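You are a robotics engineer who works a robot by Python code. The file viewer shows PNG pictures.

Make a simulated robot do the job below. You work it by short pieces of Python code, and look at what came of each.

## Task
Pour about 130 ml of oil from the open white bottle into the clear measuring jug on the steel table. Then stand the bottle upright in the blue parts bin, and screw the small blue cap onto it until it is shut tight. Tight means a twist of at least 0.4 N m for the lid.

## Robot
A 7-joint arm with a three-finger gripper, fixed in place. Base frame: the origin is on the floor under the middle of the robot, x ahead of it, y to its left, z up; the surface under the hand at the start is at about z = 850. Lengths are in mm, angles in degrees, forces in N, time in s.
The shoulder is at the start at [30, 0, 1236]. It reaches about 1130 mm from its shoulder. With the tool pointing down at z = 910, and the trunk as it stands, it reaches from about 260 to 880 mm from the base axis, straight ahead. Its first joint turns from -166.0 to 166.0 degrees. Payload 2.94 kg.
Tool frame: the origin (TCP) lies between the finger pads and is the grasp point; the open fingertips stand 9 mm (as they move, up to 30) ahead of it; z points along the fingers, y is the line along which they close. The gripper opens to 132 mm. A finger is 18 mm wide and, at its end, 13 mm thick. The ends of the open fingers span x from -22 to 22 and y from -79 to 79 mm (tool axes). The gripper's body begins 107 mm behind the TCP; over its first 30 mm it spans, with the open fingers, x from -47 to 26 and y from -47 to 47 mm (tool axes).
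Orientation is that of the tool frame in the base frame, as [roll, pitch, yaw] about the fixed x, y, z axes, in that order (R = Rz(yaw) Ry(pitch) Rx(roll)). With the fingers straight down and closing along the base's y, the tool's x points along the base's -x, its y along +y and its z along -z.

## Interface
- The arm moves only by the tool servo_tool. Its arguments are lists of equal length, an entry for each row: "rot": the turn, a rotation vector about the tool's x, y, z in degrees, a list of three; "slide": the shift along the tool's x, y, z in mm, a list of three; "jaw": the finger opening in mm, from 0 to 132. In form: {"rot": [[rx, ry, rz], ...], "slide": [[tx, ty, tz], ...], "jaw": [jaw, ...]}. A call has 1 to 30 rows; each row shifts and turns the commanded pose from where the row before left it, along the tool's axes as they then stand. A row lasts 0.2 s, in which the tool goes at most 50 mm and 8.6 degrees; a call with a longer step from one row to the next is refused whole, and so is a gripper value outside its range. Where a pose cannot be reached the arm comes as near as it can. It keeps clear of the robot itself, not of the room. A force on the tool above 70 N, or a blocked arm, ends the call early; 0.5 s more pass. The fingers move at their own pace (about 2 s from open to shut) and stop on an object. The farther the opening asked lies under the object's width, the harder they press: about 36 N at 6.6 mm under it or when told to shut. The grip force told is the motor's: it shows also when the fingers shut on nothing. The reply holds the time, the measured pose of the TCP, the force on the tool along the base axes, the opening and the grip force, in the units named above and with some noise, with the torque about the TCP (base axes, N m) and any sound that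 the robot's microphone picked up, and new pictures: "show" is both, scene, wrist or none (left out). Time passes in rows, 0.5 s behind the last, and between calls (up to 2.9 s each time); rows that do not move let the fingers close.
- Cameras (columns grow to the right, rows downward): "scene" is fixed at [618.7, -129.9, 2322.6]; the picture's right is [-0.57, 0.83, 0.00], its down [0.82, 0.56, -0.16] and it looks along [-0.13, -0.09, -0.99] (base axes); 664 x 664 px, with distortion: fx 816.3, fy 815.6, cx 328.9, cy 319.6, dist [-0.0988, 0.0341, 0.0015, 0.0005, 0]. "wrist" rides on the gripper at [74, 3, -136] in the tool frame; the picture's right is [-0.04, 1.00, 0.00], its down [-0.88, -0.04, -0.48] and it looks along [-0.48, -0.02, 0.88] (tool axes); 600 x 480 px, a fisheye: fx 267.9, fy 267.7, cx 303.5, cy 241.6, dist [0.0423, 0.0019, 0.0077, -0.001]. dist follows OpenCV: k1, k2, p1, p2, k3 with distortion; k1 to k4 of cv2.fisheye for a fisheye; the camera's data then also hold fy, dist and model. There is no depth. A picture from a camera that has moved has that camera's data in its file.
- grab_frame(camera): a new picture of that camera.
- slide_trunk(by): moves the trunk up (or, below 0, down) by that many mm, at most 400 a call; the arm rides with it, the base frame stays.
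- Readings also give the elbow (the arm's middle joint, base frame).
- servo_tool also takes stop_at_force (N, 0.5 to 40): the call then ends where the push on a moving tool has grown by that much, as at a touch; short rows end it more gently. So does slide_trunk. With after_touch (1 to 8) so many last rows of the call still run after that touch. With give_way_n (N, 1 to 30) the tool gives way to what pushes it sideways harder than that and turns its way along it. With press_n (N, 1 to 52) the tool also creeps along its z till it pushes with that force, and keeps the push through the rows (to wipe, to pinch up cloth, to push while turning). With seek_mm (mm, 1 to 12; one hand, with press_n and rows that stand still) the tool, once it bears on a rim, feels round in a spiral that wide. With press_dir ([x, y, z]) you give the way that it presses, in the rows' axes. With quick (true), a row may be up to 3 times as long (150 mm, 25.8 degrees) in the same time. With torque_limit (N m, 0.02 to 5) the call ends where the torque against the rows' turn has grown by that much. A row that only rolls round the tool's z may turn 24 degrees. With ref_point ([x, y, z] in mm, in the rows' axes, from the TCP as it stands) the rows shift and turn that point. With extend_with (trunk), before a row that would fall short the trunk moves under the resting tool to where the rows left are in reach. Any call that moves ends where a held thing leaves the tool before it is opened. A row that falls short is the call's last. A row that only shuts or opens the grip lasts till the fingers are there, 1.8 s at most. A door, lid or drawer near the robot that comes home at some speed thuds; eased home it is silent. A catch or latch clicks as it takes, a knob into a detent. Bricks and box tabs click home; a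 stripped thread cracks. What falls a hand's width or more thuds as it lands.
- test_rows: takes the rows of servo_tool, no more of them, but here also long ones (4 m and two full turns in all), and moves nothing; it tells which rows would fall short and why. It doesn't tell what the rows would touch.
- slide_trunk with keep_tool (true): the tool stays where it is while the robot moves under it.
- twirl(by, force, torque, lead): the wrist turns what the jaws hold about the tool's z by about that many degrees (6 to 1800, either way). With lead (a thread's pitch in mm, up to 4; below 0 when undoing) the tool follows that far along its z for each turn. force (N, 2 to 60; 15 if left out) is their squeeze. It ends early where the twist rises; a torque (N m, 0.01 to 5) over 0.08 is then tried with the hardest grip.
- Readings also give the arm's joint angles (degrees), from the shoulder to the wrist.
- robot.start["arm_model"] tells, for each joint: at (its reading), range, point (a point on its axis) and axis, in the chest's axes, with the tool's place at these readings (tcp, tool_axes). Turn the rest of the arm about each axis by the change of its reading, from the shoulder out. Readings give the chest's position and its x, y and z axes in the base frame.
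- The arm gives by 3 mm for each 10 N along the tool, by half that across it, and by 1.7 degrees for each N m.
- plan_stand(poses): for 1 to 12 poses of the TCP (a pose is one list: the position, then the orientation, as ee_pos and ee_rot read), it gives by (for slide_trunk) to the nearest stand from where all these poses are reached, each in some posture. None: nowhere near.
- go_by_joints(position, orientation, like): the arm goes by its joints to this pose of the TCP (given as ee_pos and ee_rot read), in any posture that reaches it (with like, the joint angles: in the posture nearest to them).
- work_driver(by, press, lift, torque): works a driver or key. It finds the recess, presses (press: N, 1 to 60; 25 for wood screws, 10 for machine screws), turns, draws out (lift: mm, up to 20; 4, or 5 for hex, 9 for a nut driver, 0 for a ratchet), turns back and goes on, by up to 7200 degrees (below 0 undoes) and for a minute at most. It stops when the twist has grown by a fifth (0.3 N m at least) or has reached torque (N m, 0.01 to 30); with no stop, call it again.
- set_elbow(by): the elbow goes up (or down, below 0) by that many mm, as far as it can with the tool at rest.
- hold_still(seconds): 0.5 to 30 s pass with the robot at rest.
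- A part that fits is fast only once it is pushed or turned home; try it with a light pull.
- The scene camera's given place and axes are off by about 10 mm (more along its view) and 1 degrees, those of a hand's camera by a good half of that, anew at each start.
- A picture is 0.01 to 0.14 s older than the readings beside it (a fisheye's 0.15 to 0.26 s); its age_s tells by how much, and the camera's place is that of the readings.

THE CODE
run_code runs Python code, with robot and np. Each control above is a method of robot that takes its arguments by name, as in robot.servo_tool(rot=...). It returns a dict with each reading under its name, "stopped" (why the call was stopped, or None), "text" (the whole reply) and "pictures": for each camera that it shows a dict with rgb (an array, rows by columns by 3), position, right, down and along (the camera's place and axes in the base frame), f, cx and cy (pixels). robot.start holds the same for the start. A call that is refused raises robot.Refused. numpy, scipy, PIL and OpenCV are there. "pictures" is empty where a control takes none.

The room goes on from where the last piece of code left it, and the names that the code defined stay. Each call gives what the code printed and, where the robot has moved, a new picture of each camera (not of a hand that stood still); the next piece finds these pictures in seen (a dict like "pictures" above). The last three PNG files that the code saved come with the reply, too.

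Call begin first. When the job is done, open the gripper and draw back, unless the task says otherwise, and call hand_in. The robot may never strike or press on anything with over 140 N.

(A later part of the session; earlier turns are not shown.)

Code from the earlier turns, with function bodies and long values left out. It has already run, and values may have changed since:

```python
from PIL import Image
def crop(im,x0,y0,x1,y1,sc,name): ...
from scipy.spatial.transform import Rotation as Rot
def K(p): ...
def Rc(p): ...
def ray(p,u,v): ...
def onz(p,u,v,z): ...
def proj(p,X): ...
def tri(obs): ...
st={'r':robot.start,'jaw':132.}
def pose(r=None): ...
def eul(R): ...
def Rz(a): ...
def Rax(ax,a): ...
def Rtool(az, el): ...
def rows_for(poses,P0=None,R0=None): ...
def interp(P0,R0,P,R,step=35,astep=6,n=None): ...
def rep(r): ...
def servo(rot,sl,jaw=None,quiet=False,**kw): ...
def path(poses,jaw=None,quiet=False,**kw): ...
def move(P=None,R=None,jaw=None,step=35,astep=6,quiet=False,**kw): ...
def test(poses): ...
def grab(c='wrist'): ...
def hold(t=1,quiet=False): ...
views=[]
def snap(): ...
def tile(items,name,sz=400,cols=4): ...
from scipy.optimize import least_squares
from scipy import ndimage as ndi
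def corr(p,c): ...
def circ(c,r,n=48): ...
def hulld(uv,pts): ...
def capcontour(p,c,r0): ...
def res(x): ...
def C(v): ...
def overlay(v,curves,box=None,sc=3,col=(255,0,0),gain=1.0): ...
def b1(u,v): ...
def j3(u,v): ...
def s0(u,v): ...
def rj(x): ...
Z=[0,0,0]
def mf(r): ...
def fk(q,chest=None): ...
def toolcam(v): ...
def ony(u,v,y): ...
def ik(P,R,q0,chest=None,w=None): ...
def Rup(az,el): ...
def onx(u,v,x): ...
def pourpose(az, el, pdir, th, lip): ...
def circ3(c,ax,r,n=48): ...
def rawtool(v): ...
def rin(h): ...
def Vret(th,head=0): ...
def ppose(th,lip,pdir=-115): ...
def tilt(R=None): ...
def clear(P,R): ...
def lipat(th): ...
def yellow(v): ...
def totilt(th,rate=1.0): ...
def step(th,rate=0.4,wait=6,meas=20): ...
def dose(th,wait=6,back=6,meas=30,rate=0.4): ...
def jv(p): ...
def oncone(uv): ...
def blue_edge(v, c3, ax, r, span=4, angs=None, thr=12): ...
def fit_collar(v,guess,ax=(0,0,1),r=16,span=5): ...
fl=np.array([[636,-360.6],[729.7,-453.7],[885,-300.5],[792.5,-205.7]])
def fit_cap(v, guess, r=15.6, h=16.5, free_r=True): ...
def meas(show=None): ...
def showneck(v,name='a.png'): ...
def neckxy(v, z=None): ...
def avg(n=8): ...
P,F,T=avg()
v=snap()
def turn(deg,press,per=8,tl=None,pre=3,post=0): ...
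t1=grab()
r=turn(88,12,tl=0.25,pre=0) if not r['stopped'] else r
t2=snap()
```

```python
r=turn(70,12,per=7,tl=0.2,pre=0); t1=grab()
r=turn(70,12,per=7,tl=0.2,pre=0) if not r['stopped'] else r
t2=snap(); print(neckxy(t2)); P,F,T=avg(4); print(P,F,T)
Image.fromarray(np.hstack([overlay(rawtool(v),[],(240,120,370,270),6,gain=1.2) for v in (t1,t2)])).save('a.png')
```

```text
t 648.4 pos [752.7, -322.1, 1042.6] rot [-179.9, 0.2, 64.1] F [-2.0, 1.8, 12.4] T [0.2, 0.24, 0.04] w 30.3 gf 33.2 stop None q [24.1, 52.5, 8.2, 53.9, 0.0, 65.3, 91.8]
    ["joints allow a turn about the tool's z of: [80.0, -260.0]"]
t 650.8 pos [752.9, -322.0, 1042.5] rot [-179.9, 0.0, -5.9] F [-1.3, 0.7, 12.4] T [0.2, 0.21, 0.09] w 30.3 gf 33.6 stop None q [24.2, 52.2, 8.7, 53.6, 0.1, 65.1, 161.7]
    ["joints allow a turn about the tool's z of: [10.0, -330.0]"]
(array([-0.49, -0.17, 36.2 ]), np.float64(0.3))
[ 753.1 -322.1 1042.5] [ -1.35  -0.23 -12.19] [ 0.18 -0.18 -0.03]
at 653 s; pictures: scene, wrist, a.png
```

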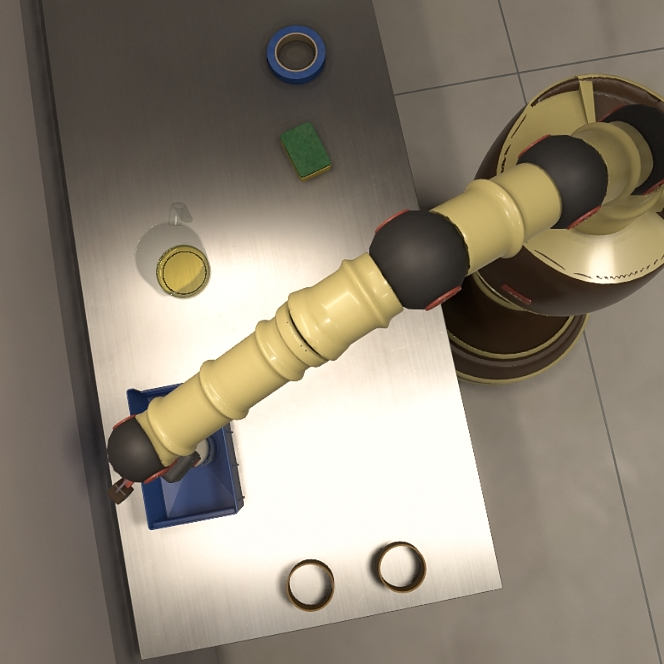

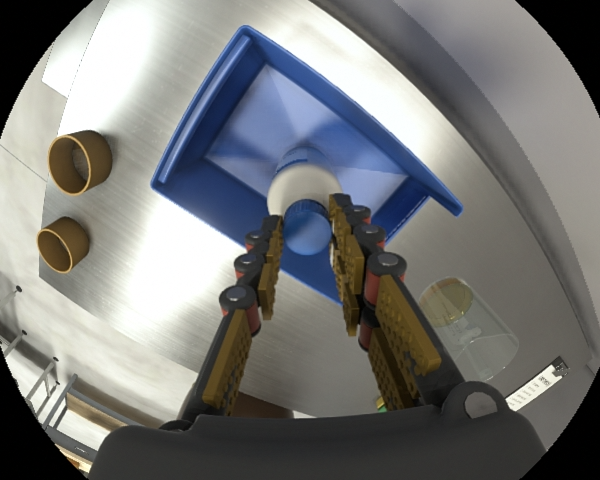

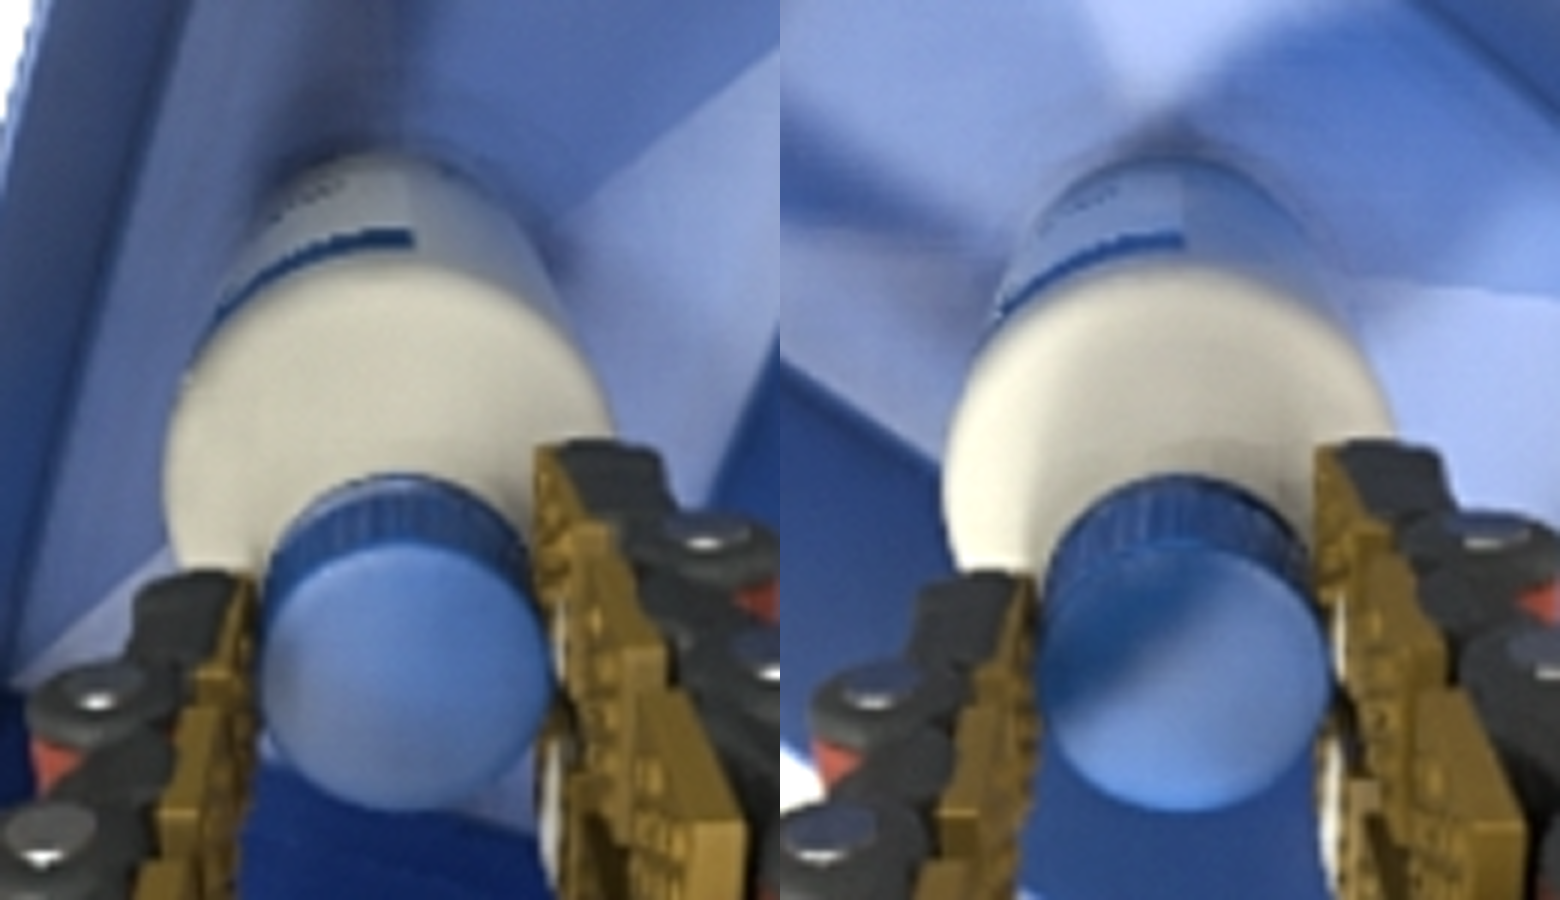

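```python
servo([Z]*3,[[0,0,-1.1]]*3); hold(1)
servo([Z]*5,[Z]*5,46)
g0=snap()
servo([Z]*2,[[0,0,-2]]*2,quiet=True)
servo([[0,0,-20]]*13,[Z]*13)
g1=snap(); print(neckxy(g0),neckxy(g1))
Image.fromarray(np.hstack([overlay(rawtool(v),[circ([0,0,v['ee'][0][2]-1006.3],16.2,40)],(240,120,370,270),6,gain=1.2) for v in (g0,g1)])).save('a.png')
```

```text
t 654.2 pos [753.0, -322.0, 1042.6] rot [-179.9, -0.1, -6.1] F [-0.8, 0.3, 6.5] T [0.15, 0.08, 0.03] w 30.3 gf 33.2 stop None q [24.1, 51.8, 8.9, 53.9, 0.1, 64.9, 161.9]
    ["joints allow a turn about the tool's z of: [10.0, -330.0]"]
t 655.2 pos [752.9, -322.1, 1042.6] rot [-179.9, -0.2, -6.1] F [-1.2, 0.1, 6.7] T [0.18, 0.12, 0.02] w 30.3 gf 33.4 stop None q [24.2, 51.8, 8.9, 54.0, 0.2, 64.8, 161.9]
    ['mean force: [-0.28, 0.6, 6.73]']
t 657.2 pos [752.8, -322.0, 1042.4] rot [-179.8, 0.0, -6.2] F [0.1, 0.1, 0.6] T [0.0, 0.01, -0.02] w 45.5 gf 0.0 stop None q [24.2, 51.7, 8.9, 54.1, 0.3, 65.0, 161.8]
    ['mean force: [0.16, 0.07, -0.23]', "joints allow a turn about the tool's z of: [10.0, -330.0]"]
t 661.6 pos [751.9, -323.0, 1041.6] rot [-179.7, 0.2, -106.0] F [0.0, -0.7, -0.6] T [0.02, 0.05, -0.03] w 45.5 gf 0.0 stop None q [24.3, 50.7, 10.6, 53.4, 0.3, 64.7, -98.5]
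    ["joints allow a turn about the tool's z of: [270.0, -70.0]"]
(array([-0.29,  0.09, 36.1 ]), np.float64(0.18)) (array([-0.67, -1.61, 36.5 ]), np.float64(0.29))
at 662 s; pictures: scene, wrist, a.png
```

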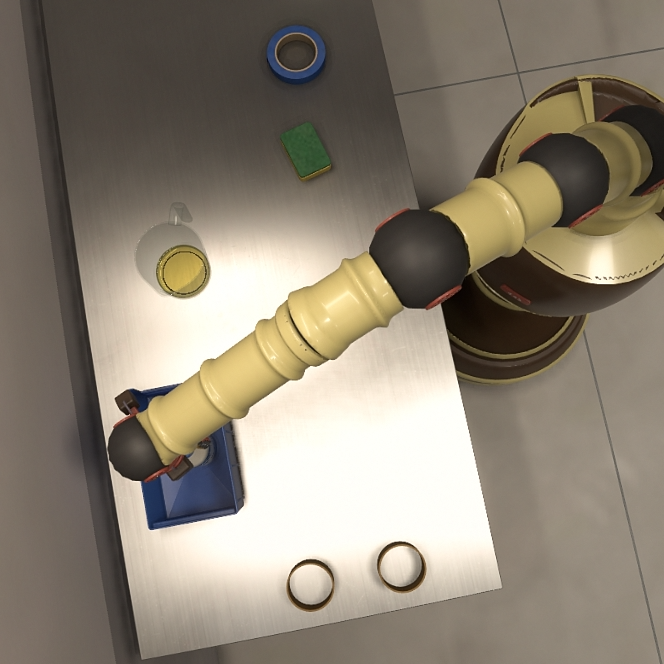

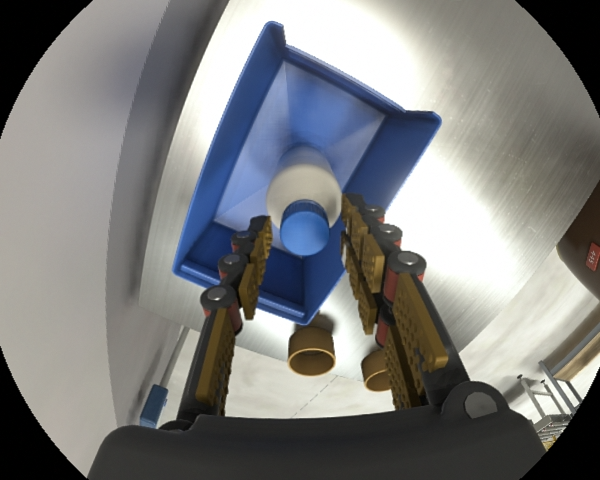

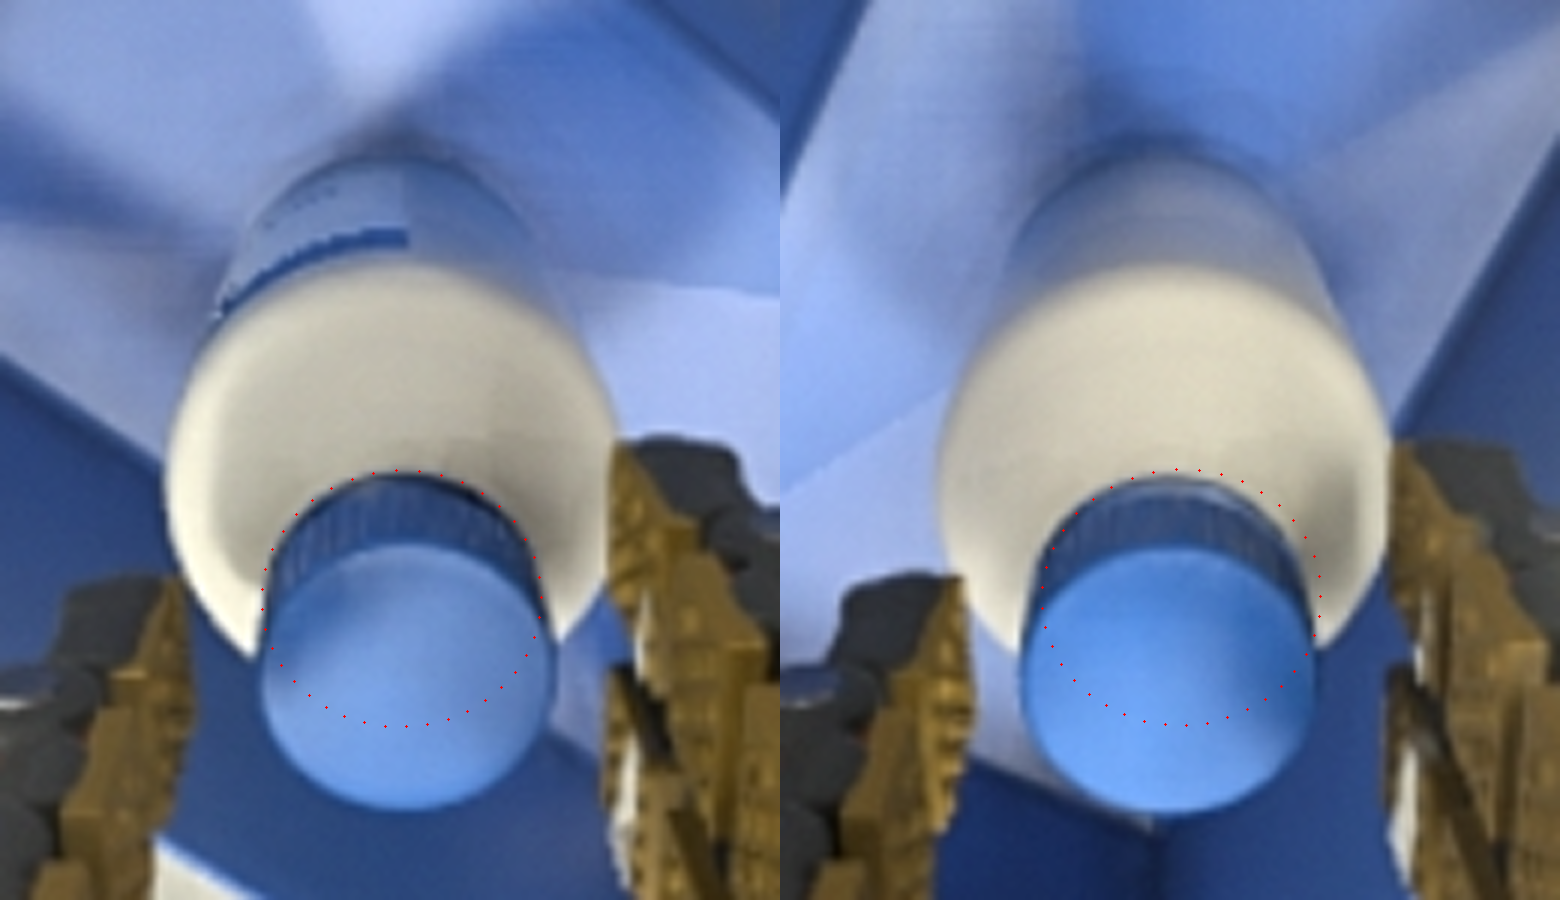

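```python
servo([[0,0,20]]*4,[Z]*4,quiet=True)
v=snap(); g,_=neckxy(v); print(v['ee'][0],g)
servo([Z]*2,[[(g[0]+.3)/2,(g[1]+.2)/2,(v['ee'][0][2]-1043.3)/2]]*2,40,quiet=True)
v=snap(); print(v['ee'][0],neckxy(v))
servo([Z]*5,[Z]*5,[35,0,0,0,0]); h0=snap(); print(neckxy(h0))
r=servo([Z]*10,[Z]*10,press_n=30)
h1=snap(); P,F,T=avg(3); print(P,F,T)
def lab(vs,name='a.png',sc=5):
    Image.fromarray(np.hstack([overlay(rawtool(v),[],(255,135,355,265),sc,gain=1.2) for v in vs])).save(name)
lab([h0,h1],sc=7)
```

```text
[ 753.1 -322.1 1042.7] [-1.37 -1.37 36.4 ]
[ 754.4 -323.6 1044. ] (array([-0.32, -0.8 , 37.7 ]), np.float64(0.22))
t 667.4 pos [752.6, -322.6, 1042.8] rot [-179.8, 0.0, 173.8] F [-0.2, -0.6, 0.8] T [0.0, 0.02, 0.01] w 30.4 gf 35.8 stop None q [24.1, 51.1, 10.6, 52.6, -0.1, 65.3, -17.8]
    ['mean force: [-0.01, -0.1, 0.25]', "joints allow a turn about the tool's z of: [190.0, -150.0]"]
(array([-0.14, -0.38, 36.5 ]), np.float64(0.22))
t 670.2 pos [756.7, -323.3, 1043.2] rot [-179.9, 0.3, 173.7] F [-4.8, 1.4, 31.0] T [0.14, 0.27, 0.01] w 30.6 gf 35.7 stop None q [24.0, 52.9, 10.0, 50.7, -0.1, 66.1, -17.9]
    ['mean force: [-3.22, 0.47, 24.98]', "joints allow a turn about the tool's z of: [190.0, -150.0]"]
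[ 757.  -323.4 1043.1] [  4.18   0.57 -30.42] [-0.1   0.24 -0.01]
at 672 s; pictures: scene, wrist, a.png
```

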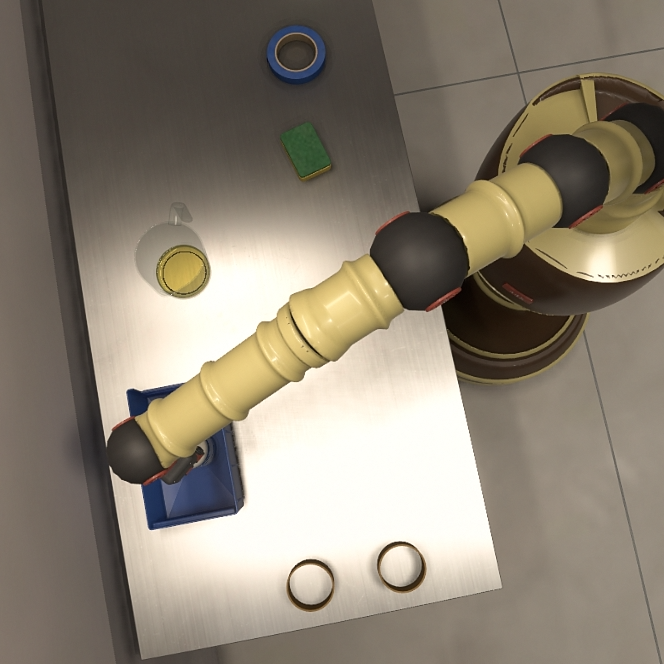

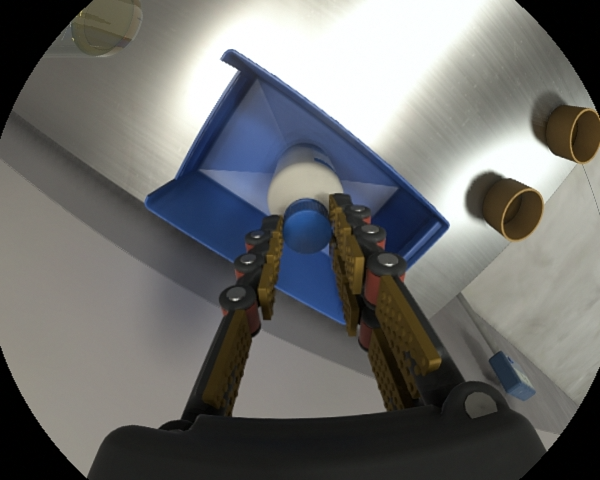

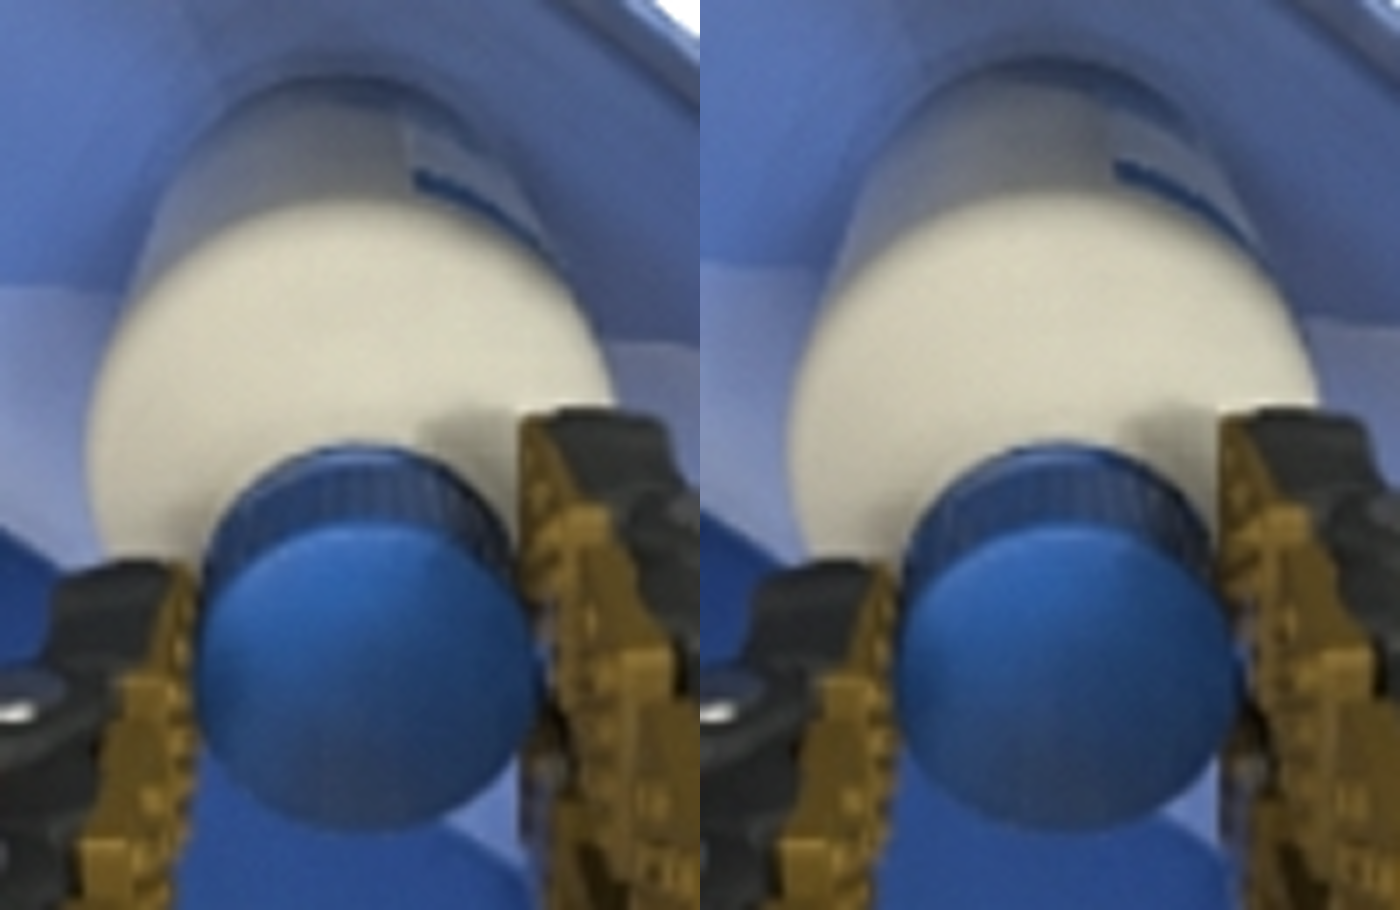

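```python
r=servo([Z]*8,[[0.9,0.13,0]]*5+[Z]*3,press_n=30)
P,F,T=avg(3); print(P,F,T)
r=servo([Z]*10,[[0.4,0.1,0]]*6+[Z]*4,press_n=45)
P,F,T=avg(3); print(P,F,T); h2=snap()
lab([h0,h2],sc=7)
```

```text
t 674.0 pos [754.5, -322.8, 1043.0] rot [-179.6, 1.0, 173.8] F [1.2, 0.4, 29.2] T [0.1, -0.14, 0.0] w 30.6 gf 36.1 stop None q [24.2, 51.2, 10.9, 52.5, 0.1, 64.1, -18.1]
    ['mean force: [0.77, -0.71, 28.71]', "joints allow a turn about the tool's z of: [190.0, -150.0]"]
[ 754.4 -322.8 1043. ] [ -1.44  -0.16 -29.15] [-0.1  -0.1  -0.02]
t 677.8 pos [753.3, -322.0, 1043.8] rot [-179.4, 1.3, 173.7] F [0.5, -1.1, 45.1] T [0.05, 0.0, -0.01] w 30.8 gf 36.2 stop None q [24.1, 51.4, 10.9, 52.4, -0.1, 63.7, -17.9]
    ['mean force: [0.63, -0.92, 44.99]', "joints allow a turn about the tool's z of: [190.0, -150.0]"]
[ 753.2 -322.  1043.8] [ -2.04  -1.46 -45.24] [-0.03 -0.01  0.  ]
at 680 s; pictures: scene, wrist, a.png
```

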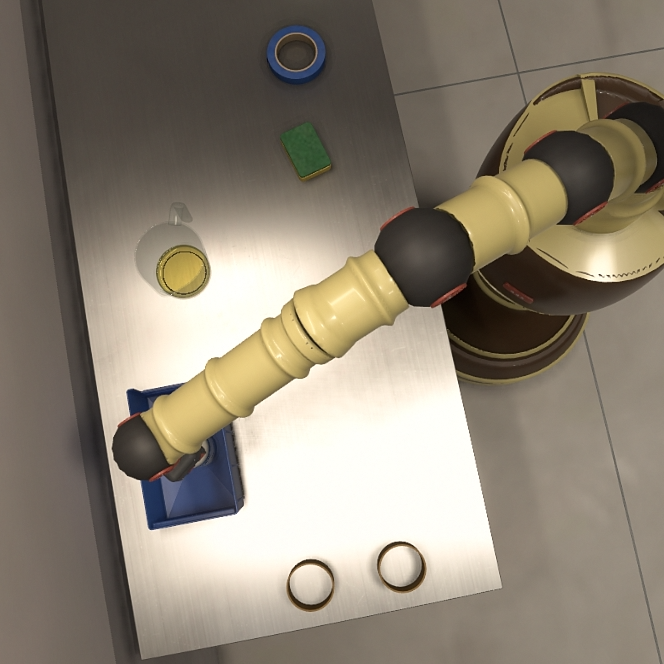

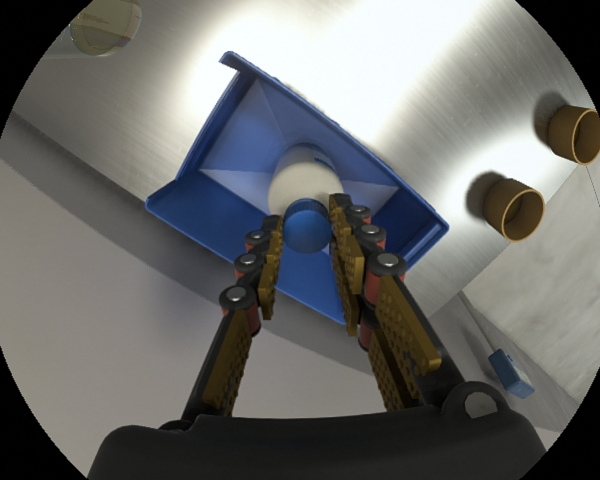

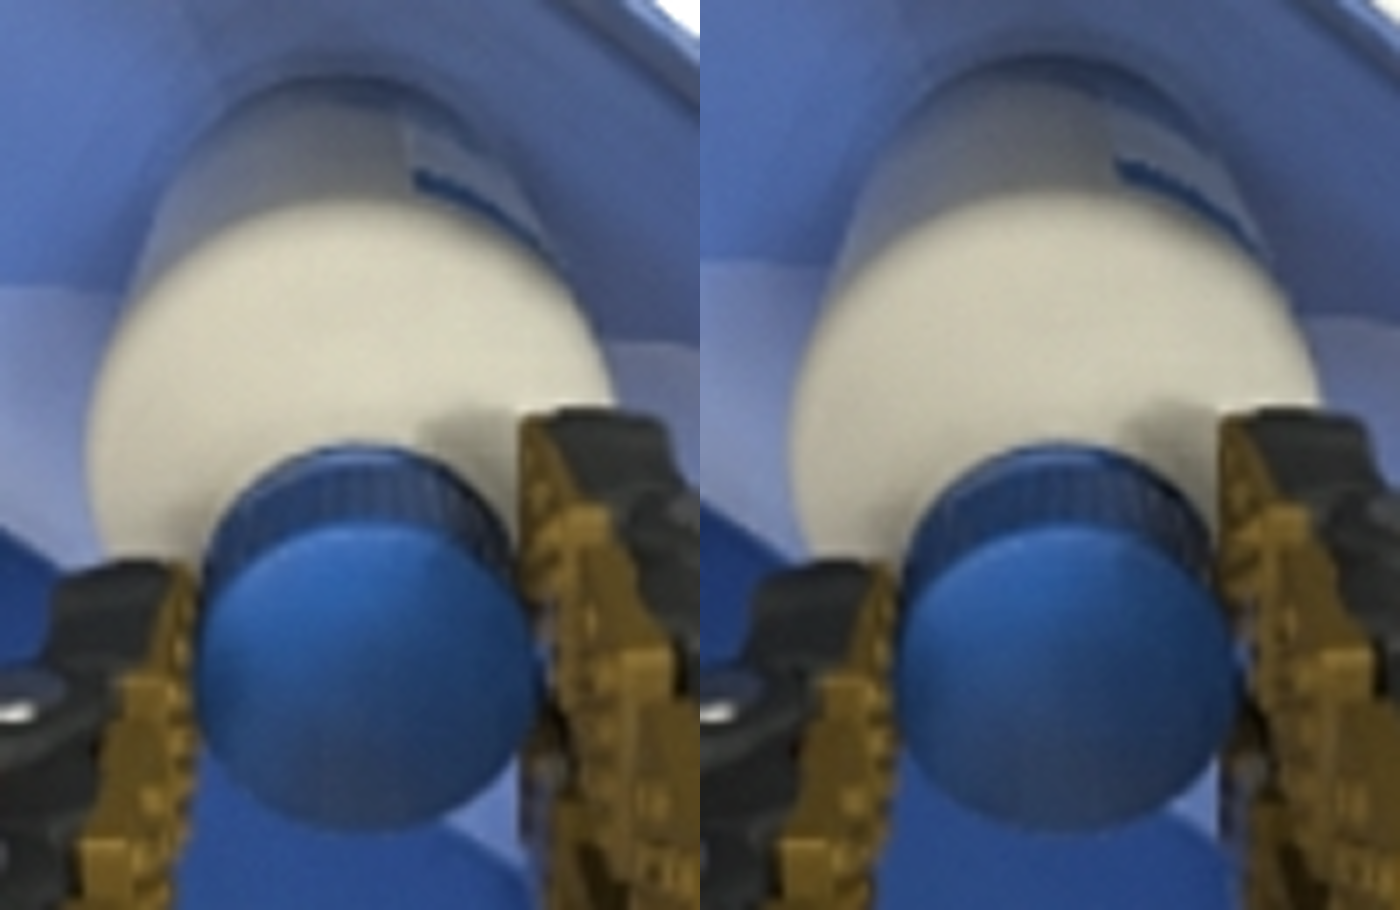

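```python
r=turn(15,45,per=1.5,tl=0.55,pre=0); h3=grab()
if not r['stopped']: r=turn(15,45,per=1.5,tl=0.55-max(0,r['torque'][2]),pre=0)
h4=grab()
P,F,T=avg(3); print(P,F,T)
lab([h2,h3,h4])
```

```text
t 683.9 pos [753.0, -322.0, 1043.5] rot [-179.8, 1.8, 159.5] F [-0.4, 0.1, 45.5] T [-0.02, -0.16, 0.3] w 30.8 gf 36.0 stop None q [24.1, 51.2, 11.2, 52.6, 0.0, 63.3, -3.7]
    ["joints allow a turn about the tool's z of: [170.0, -170.0]"]
t 686.3 pos [753.0, -321.9, 1043.4] rot [179.5, 1.8, 144.8] F [-0.1, 0.6, 46.1] T [-0.12, -0.1, 0.3] w 30.6 gf 36.1 stop None q [24.2, 51.1, 11.2, 52.6, 0.3, 63.3, 11.0]
    ["joints allow a turn about the tool's z of: [160.0, -180.0]"]
[ 753.  -321.9 1043.3] [ -0.86   1.31 -45.19] [ 0.02 -0.08 -0.12]
at 688 s; pictures: scene, wrist, a.png
```

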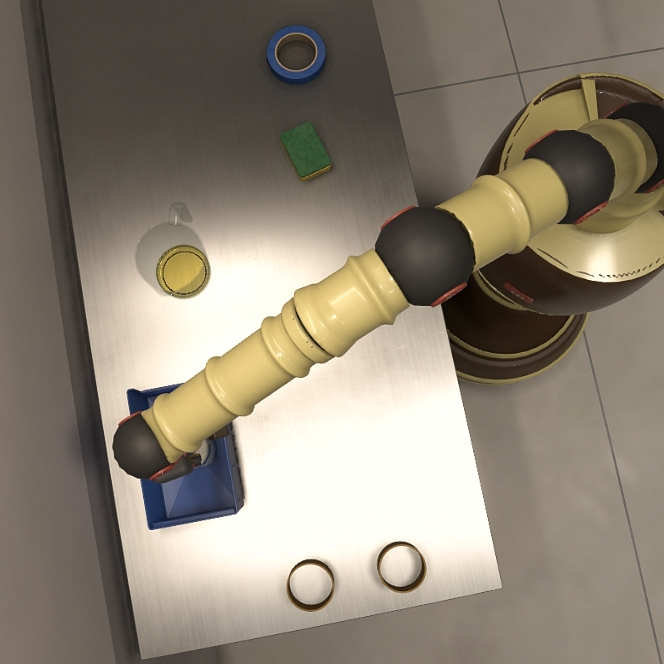

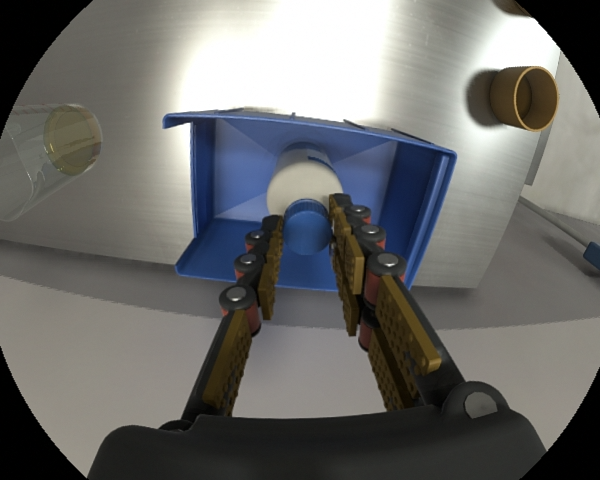

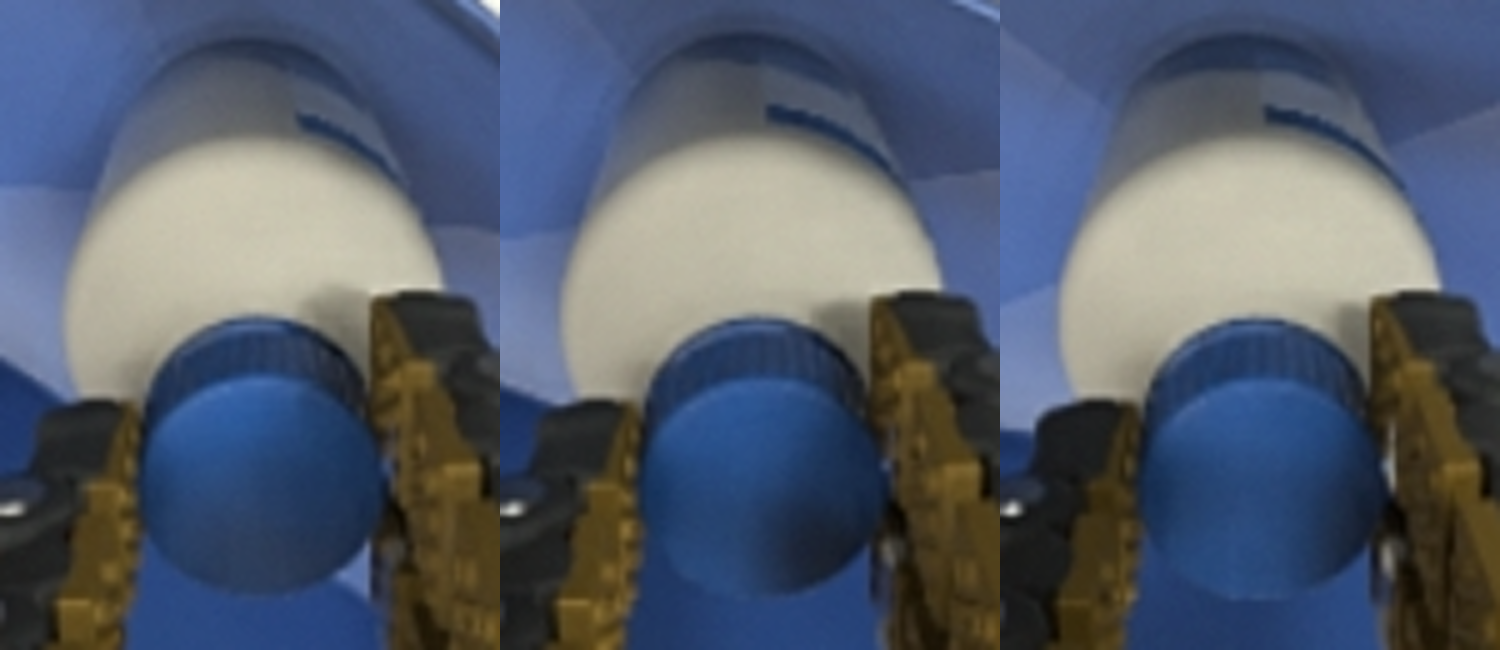

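```python
def labang(v):
    # angle of the label's edge round the bottle, in the hand's frame
    T=toolcam(v); im=v['rgb'].astype(float); a=np.radians(np.arange(-45,45,.25)); best=[]
    for z in np.arange(88,112,1.):
        X=np.c_[31.8*np.cos(a)+0.8,31.8*np.sin(a),np.full(len(a),z)]; u=proj(T,X)
        s_=ndi.map_coordinates(im[...,0],[u[:,1],u[:,0]],order=1); g=-ndi.gaussian_filter1d(s_,8,order=1); best.append((g.max(),np.degrees(a[g.argmax()]),z))
    best.sort(reverse=True); return round(np.mean([b[1] for b in best[:5]]),1)
print([labang(v) for v in (h0,h1,h2,h3,h4)])
r=servo([Z]*10,[[0.15,0.1,0]]*5+[Z]*5,press_n=52); hold(4)
r=turn(15,52,per=1.5,tl=0.40,pre=0); h5=grab(); print(labang(h5))
for i in range(4): r=hold(.5,quiet=True); print(r['clock'],r['torque'],mf(r))
lab([h4,h5],sc=7)
```

```text
[np.float64(15.2), np.float64(16.3), np.float64(16.8), np.float64(7.0), np.float64(6.4)]
t 690.0 pos [752.7, -321.1, 1041.2] rot [179.5, 2.0, 144.1] F [-0.1, 0.7, 51.4] T [-0.08, -0.02, 0.01] w 30.6 gf 35.4 stop None q [24.1, 51.2, 11.3, 52.5, 0.2, 63.1, 11.7]
    ['mean force: [-0.19, -0.29, 51.6]', "joints allow a turn about the tool's z of: [160.0, -180.0]"]
t 694.0 pos [752.8, -320.9, 1041.1] rot [179.5, 2.0, 144.1] F [-0.4, -0.6, 51.5] T [-0.04, -0.04, 0.01] w 30.6 gf 35.7 stop None q [24.0, 51.1, 11.3, 52.6, 0.0, 63.0, 11.8]
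    ['mean force: [0.01, -0.37, 51.65]']
t 697.8 pos [759.5, -325.1, 1038.8] rot [179.5, 1.5, 134.0] F [-0.5, 1.8, 8.3] T [0.07, 0.07, 0.02] w 30.6 gf 35.6 stop stopped in row 9: the torque grew by the amount asked; the commanded pose is now the measured one q [24.1, 50.7, 11.3, 52.7, 0.0, 63.3, 22.0]
    ["joints allow a turn about the tool's z of: [150.0, -190.0]", 'stopped in row 9: the torque grew by the amount asked; the commanded pose is now the measured one']
-1.5
698.5 [-0.01, -0.18, -0.01] [1.13 0.56 5.02]
699.0 [0.01, -0.18, 0.01] [ 1.57 -0.02  4.92]
699.5 [-0.02, -0.19, 0.02] [1.83 0.2  4.81]
700.0 [-0.03, -0.15, 0.04] [1.19 0.23 5.52]
at 700 s; pictures: scene, wrist, a.png
```

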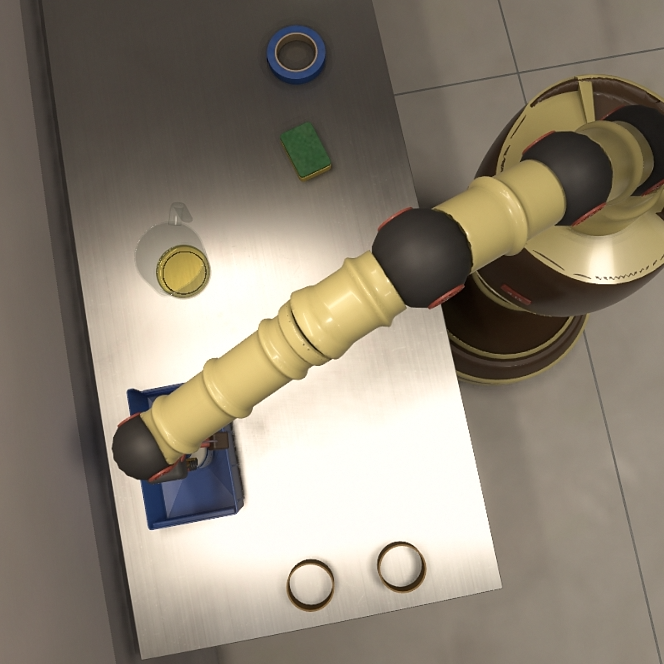

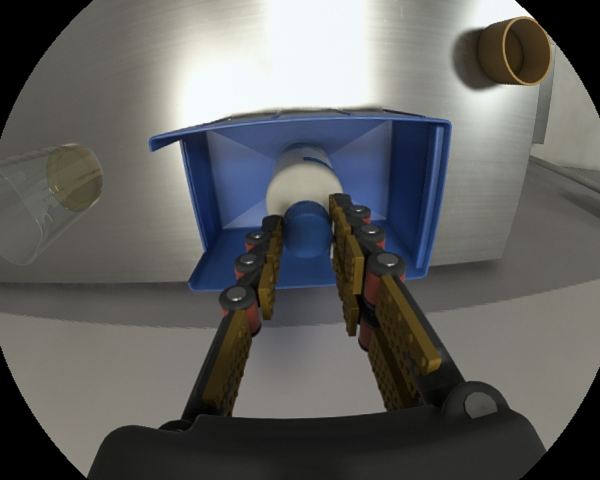

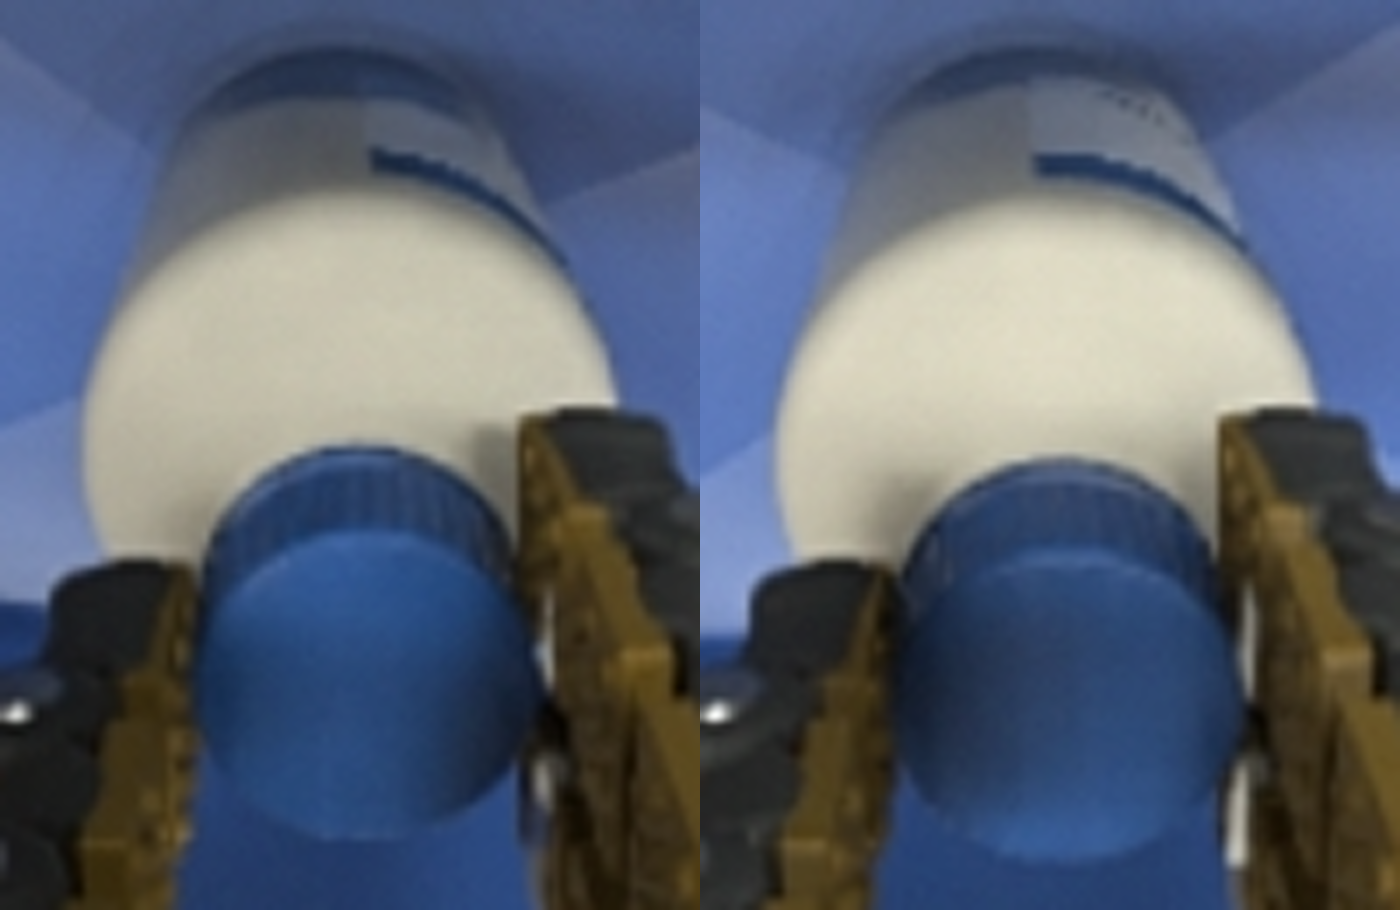

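```python
def bottom_xy(v):
    # rough place of the bottle's foot from the top of its outline
    return None
P,R=pose(); R2=Rtool(eul(R)[2]+180,90)
move([755.5,-323,P[2]+1.5],R2,step=1,astep=.5); P,F,T=avg(2); print(P,F,T)
servo([Z]*6,[Z]*6,46); v=snap(); print(neckxy(v),fit_collar(C(v),[753,-322,1006.3]))
move([753,-322,1075],R2,step=8,quiet=True); v2=snap()
fl3=np.vstack([np.c_[np.linspace(fl[i],fl[(i+1)%4],30),np.full(30,855)] for i in range(4)])
Image.fromarray(overlay(v2,[fl3,circ([751,-322.5,854],30,40),circ([751,-322.5,1025],15.8,40)],(150,90,470,290),4,gain=1.2)).save('a.png')
```

```text
t 701.2 pos [755.6, -322.6, 1039.6] rot [179.8, 0.5, 133.9] F [1.0, -0.4, 3.1] T [-0.16, -0.21, -0.02] w 30.6 gf 36.2 stop None q [24.0, 51.0, 11.2, 52.5, 0.0, 64.4, 21.9]
    ["joints allow a turn about the tool's z of: [150.0, -190.0]"]
[ 755.7 -322.3 1039.5] [-0.77  0.37 -2.52] [-0.06 -0.26 -0.01]
t 704.1 pos [754.6, -321.7, 1038.3] rot [-180.0, -0.3, 134.0] F [-0.1, -0.5, 0.3] T [0.0, -0.03, 0.02] w 45.6 gf 0.1 stop None q [24.1, 51.5, 10.9, 52.0, 0.2, 65.4, 21.8]
    ['mean force: [0.04, -0.22, 0.44]', "joints allow a turn about the tool's z of: [150.0, -190.0]"]
(array([ 1.26, -1.04, 31.9 ]), np.float64(0.23)) (array([ 752.01, -322.01, 1006.3 ]), np.float64(16.02), 41, np.float64(0.36))
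at 706 s; pictures: scene, wrist, a.png
```

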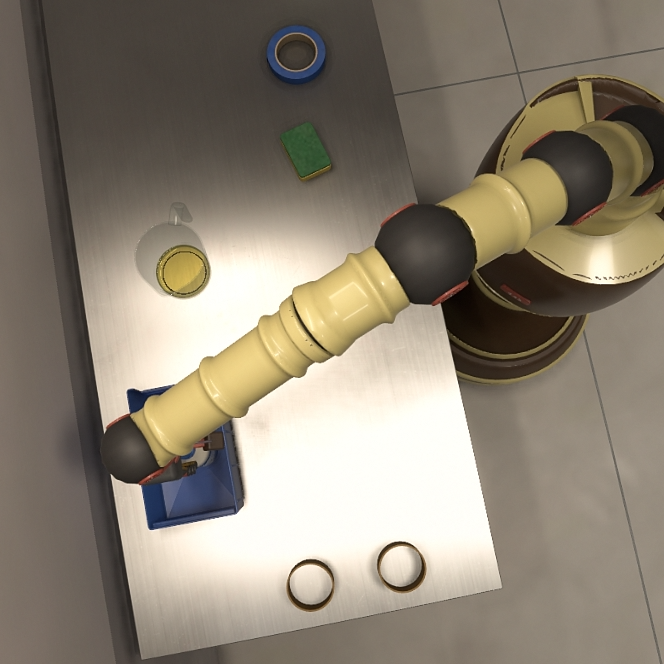

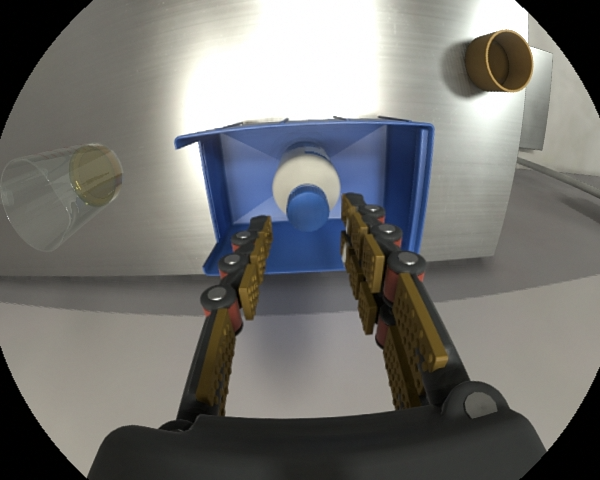

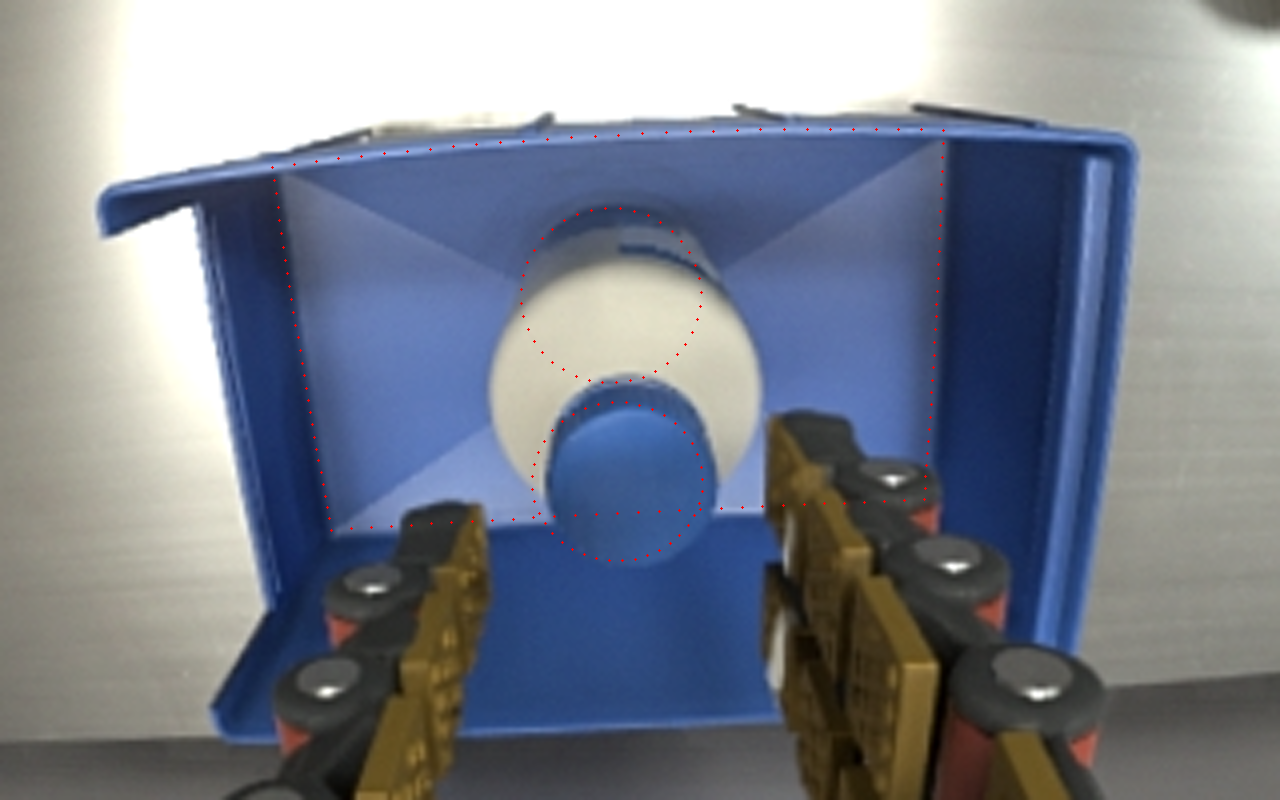

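```python
def regrip(az,z=1043.0):
    R2=Rtool(az,90); P=pose()[0]
    move([P[0],P[1],max(P[2],z+6)],R2,quiet=True,astep=8)
    for i in range(3):
        v=snap(); g,_=neckxy(v); dz=v['ee'][0][2]-z
        if i and abs(g[0]+.3)<.5 and abs(g[1]+.2)<.5 and abs(dz)<1: break
        servo([Z]*3,[[(g[0]+.3)/3,(g[1]+.2)/3,dz/3]]*3,40,quiet=True)
    servo([Z]*5,[Z]*5,[35,0,0,0,0],quiet=True); v=snap(); print('gripped',v['ee'][0],eul(v['ee'][1]),neckxy(v),labang(v)); return v
def load(N,P0,R0,n=6):
    # push, and steer the hand back to where it stood unloaded
    P,R=pose(); F0=max(0,st['r']['wrist_force'][2])
    inw=-np.r_[P0[:2],0]/np.linalg.norm(P0[:2])
    dP=(P0-P)*[1,1,0]*.7+inw*0.09*(N-F0)
    rv=Rot.from_matrix(R0@R.T).as_rotvec(degrees=True)*[1,1,0]*.7+np.cross([0,0,1],inw)*(-0.03)*(N-F0)
    r=servo([(R.T@rv/n).tolist()]*n+[Z]*4,[(R.T@dP/n).tolist()]*n+[Z]*4,press_n=N); return r
k0=regrip(-36); PU,RU=k0['ee']
inw=-np.r_[PU[:2],0]/np.linalg.norm(PU[:2]); print('tilt sign check',Rot.from_matrix(Rot.from_euler('xyz',[179.5,2.0,144.1],degrees=True).as_matrix()@Rtool(-35.9,90).T).as_rotvec(degrees=True),np.cross([0,0,1],inw))
```

```text
gripped [ 752.8 -321.8 1042.6] [-179.9    0.1  144. ] (array([-0.48, -0.25, 36.3 ]), np.float64(0.21)) 10.0
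tilt sign check [-0.77 -1.91  0.01] [-0.39 -0.92  0.  ]
at 715 s; pictures: scene, wrist
```

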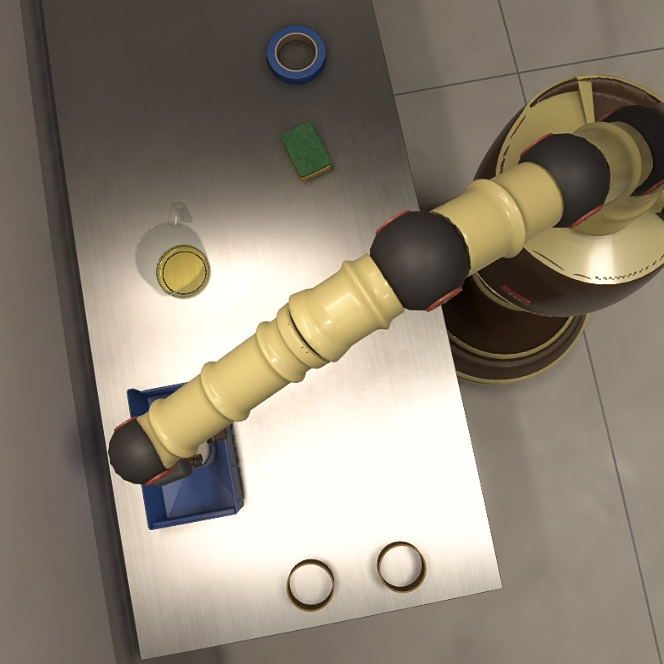

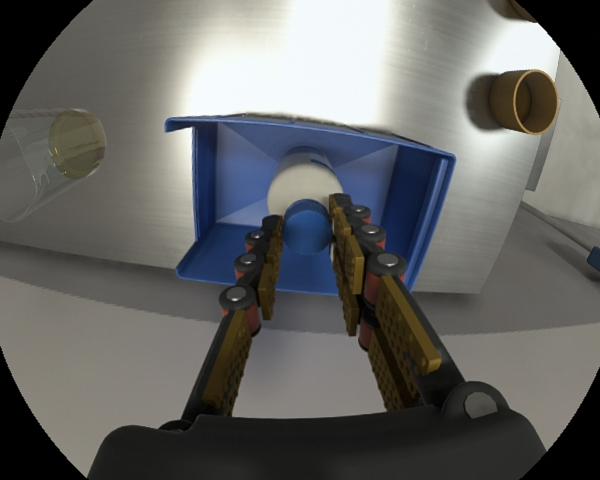

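```python
def load(N,P0,R0,n=6):
    P,R=pose(); F0=max(0,st['r']['wrist_force'][2])
    inw=-np.r_[P0[:2],0]/np.linalg.norm(P0[:2])
    dP=(P0-P)*[1,1,0]*.7+inw*0.13*(N-F0)
    rv=Rot.from_matrix(R0@R.T).as_rotvec(degrees=True)*[1,1,0]*.7+np.cross([0,0,1],inw)*(-0.036)*(N-F0)
    r=servo([(R.T@rv/n).tolist()]*n+[Z]*4,[(R.T@dP/n).tolist()]*n+[Z]*4,press_n=N); return r
RU=Rtool(-36,90)
for N in (15,30,42,50): load(N,PU,RU)
P,F,T=avg(3); print(P,F,T); k1=grab(); print(labang(k1))
lab([k0,k1],sc=7)
```

```text
t 716.8 pos [753.6, -321.2, 1042.8] rot [-180.0, -0.2, 143.9] F [-0.1, 0.5, 16.0] T [0.01, -0.12, 0.02] w 30.4 gf 35.9 stop None q [24.1, 51.6, 10.9, 51.5, 0.0, 65.9, 11.9]
    ['mean force: [0.18, 0.2, 14.58]', "joints allow a turn about the tool's z of: [160.0, -180.0]"]
t 719.0 pos [752.5, -320.5, 1043.3] rot [180.0, 0.1, 144.0] F [0.4, 0.7, 30.2] T [0.04, 0.0, 0.02] w 30.4 gf 36.0 stop None q [24.0, 51.8, 10.9, 51.4, 0.0, 65.6, 11.9]
    ['mean force: [0.47, 0.21, 29.98]', "joints allow a turn about the tool's z of: [160.0, -180.0]"]
t 721.2 pos [753.0, -320.8, 1043.3] rot [-179.8, 0.0, 144.1] F [-0.8, 1.3, 42.0] T [0.14, 0.01, -0.01] w 30.4 gf 35.7 stop None q [24.0, 52.7, 10.5, 50.4, -0.1, 66.4, 12.0]
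    ['mean force: [-0.12, 1.27, 41.53]', "joints allow a turn about the tool's z of: [160.0, -180.0]"]
t 723.4 pos [752.8, -320.9, 1043.2] rot [-179.9, 0.0, 144.1] F [-0.6, 1.6, 50.0] T [-0.02, -0.07, 0.04] w 30.4 gf 35.5 stop None q [24.1, 53.1, 10.4, 50.1, 0.0, 66.6, 11.9]
    ['mean force: [0.18, 0.87, 50.0]', "joints allow a turn about the tool's z of: [160.0, -180.0]"]
[ 752.8 -321.  1043.2] [  0.01   0.29 -49.7 ] [-0.02 -0.04 -0.02]
10.2
at 725 s; pictures: scene, wrist, a.png
```

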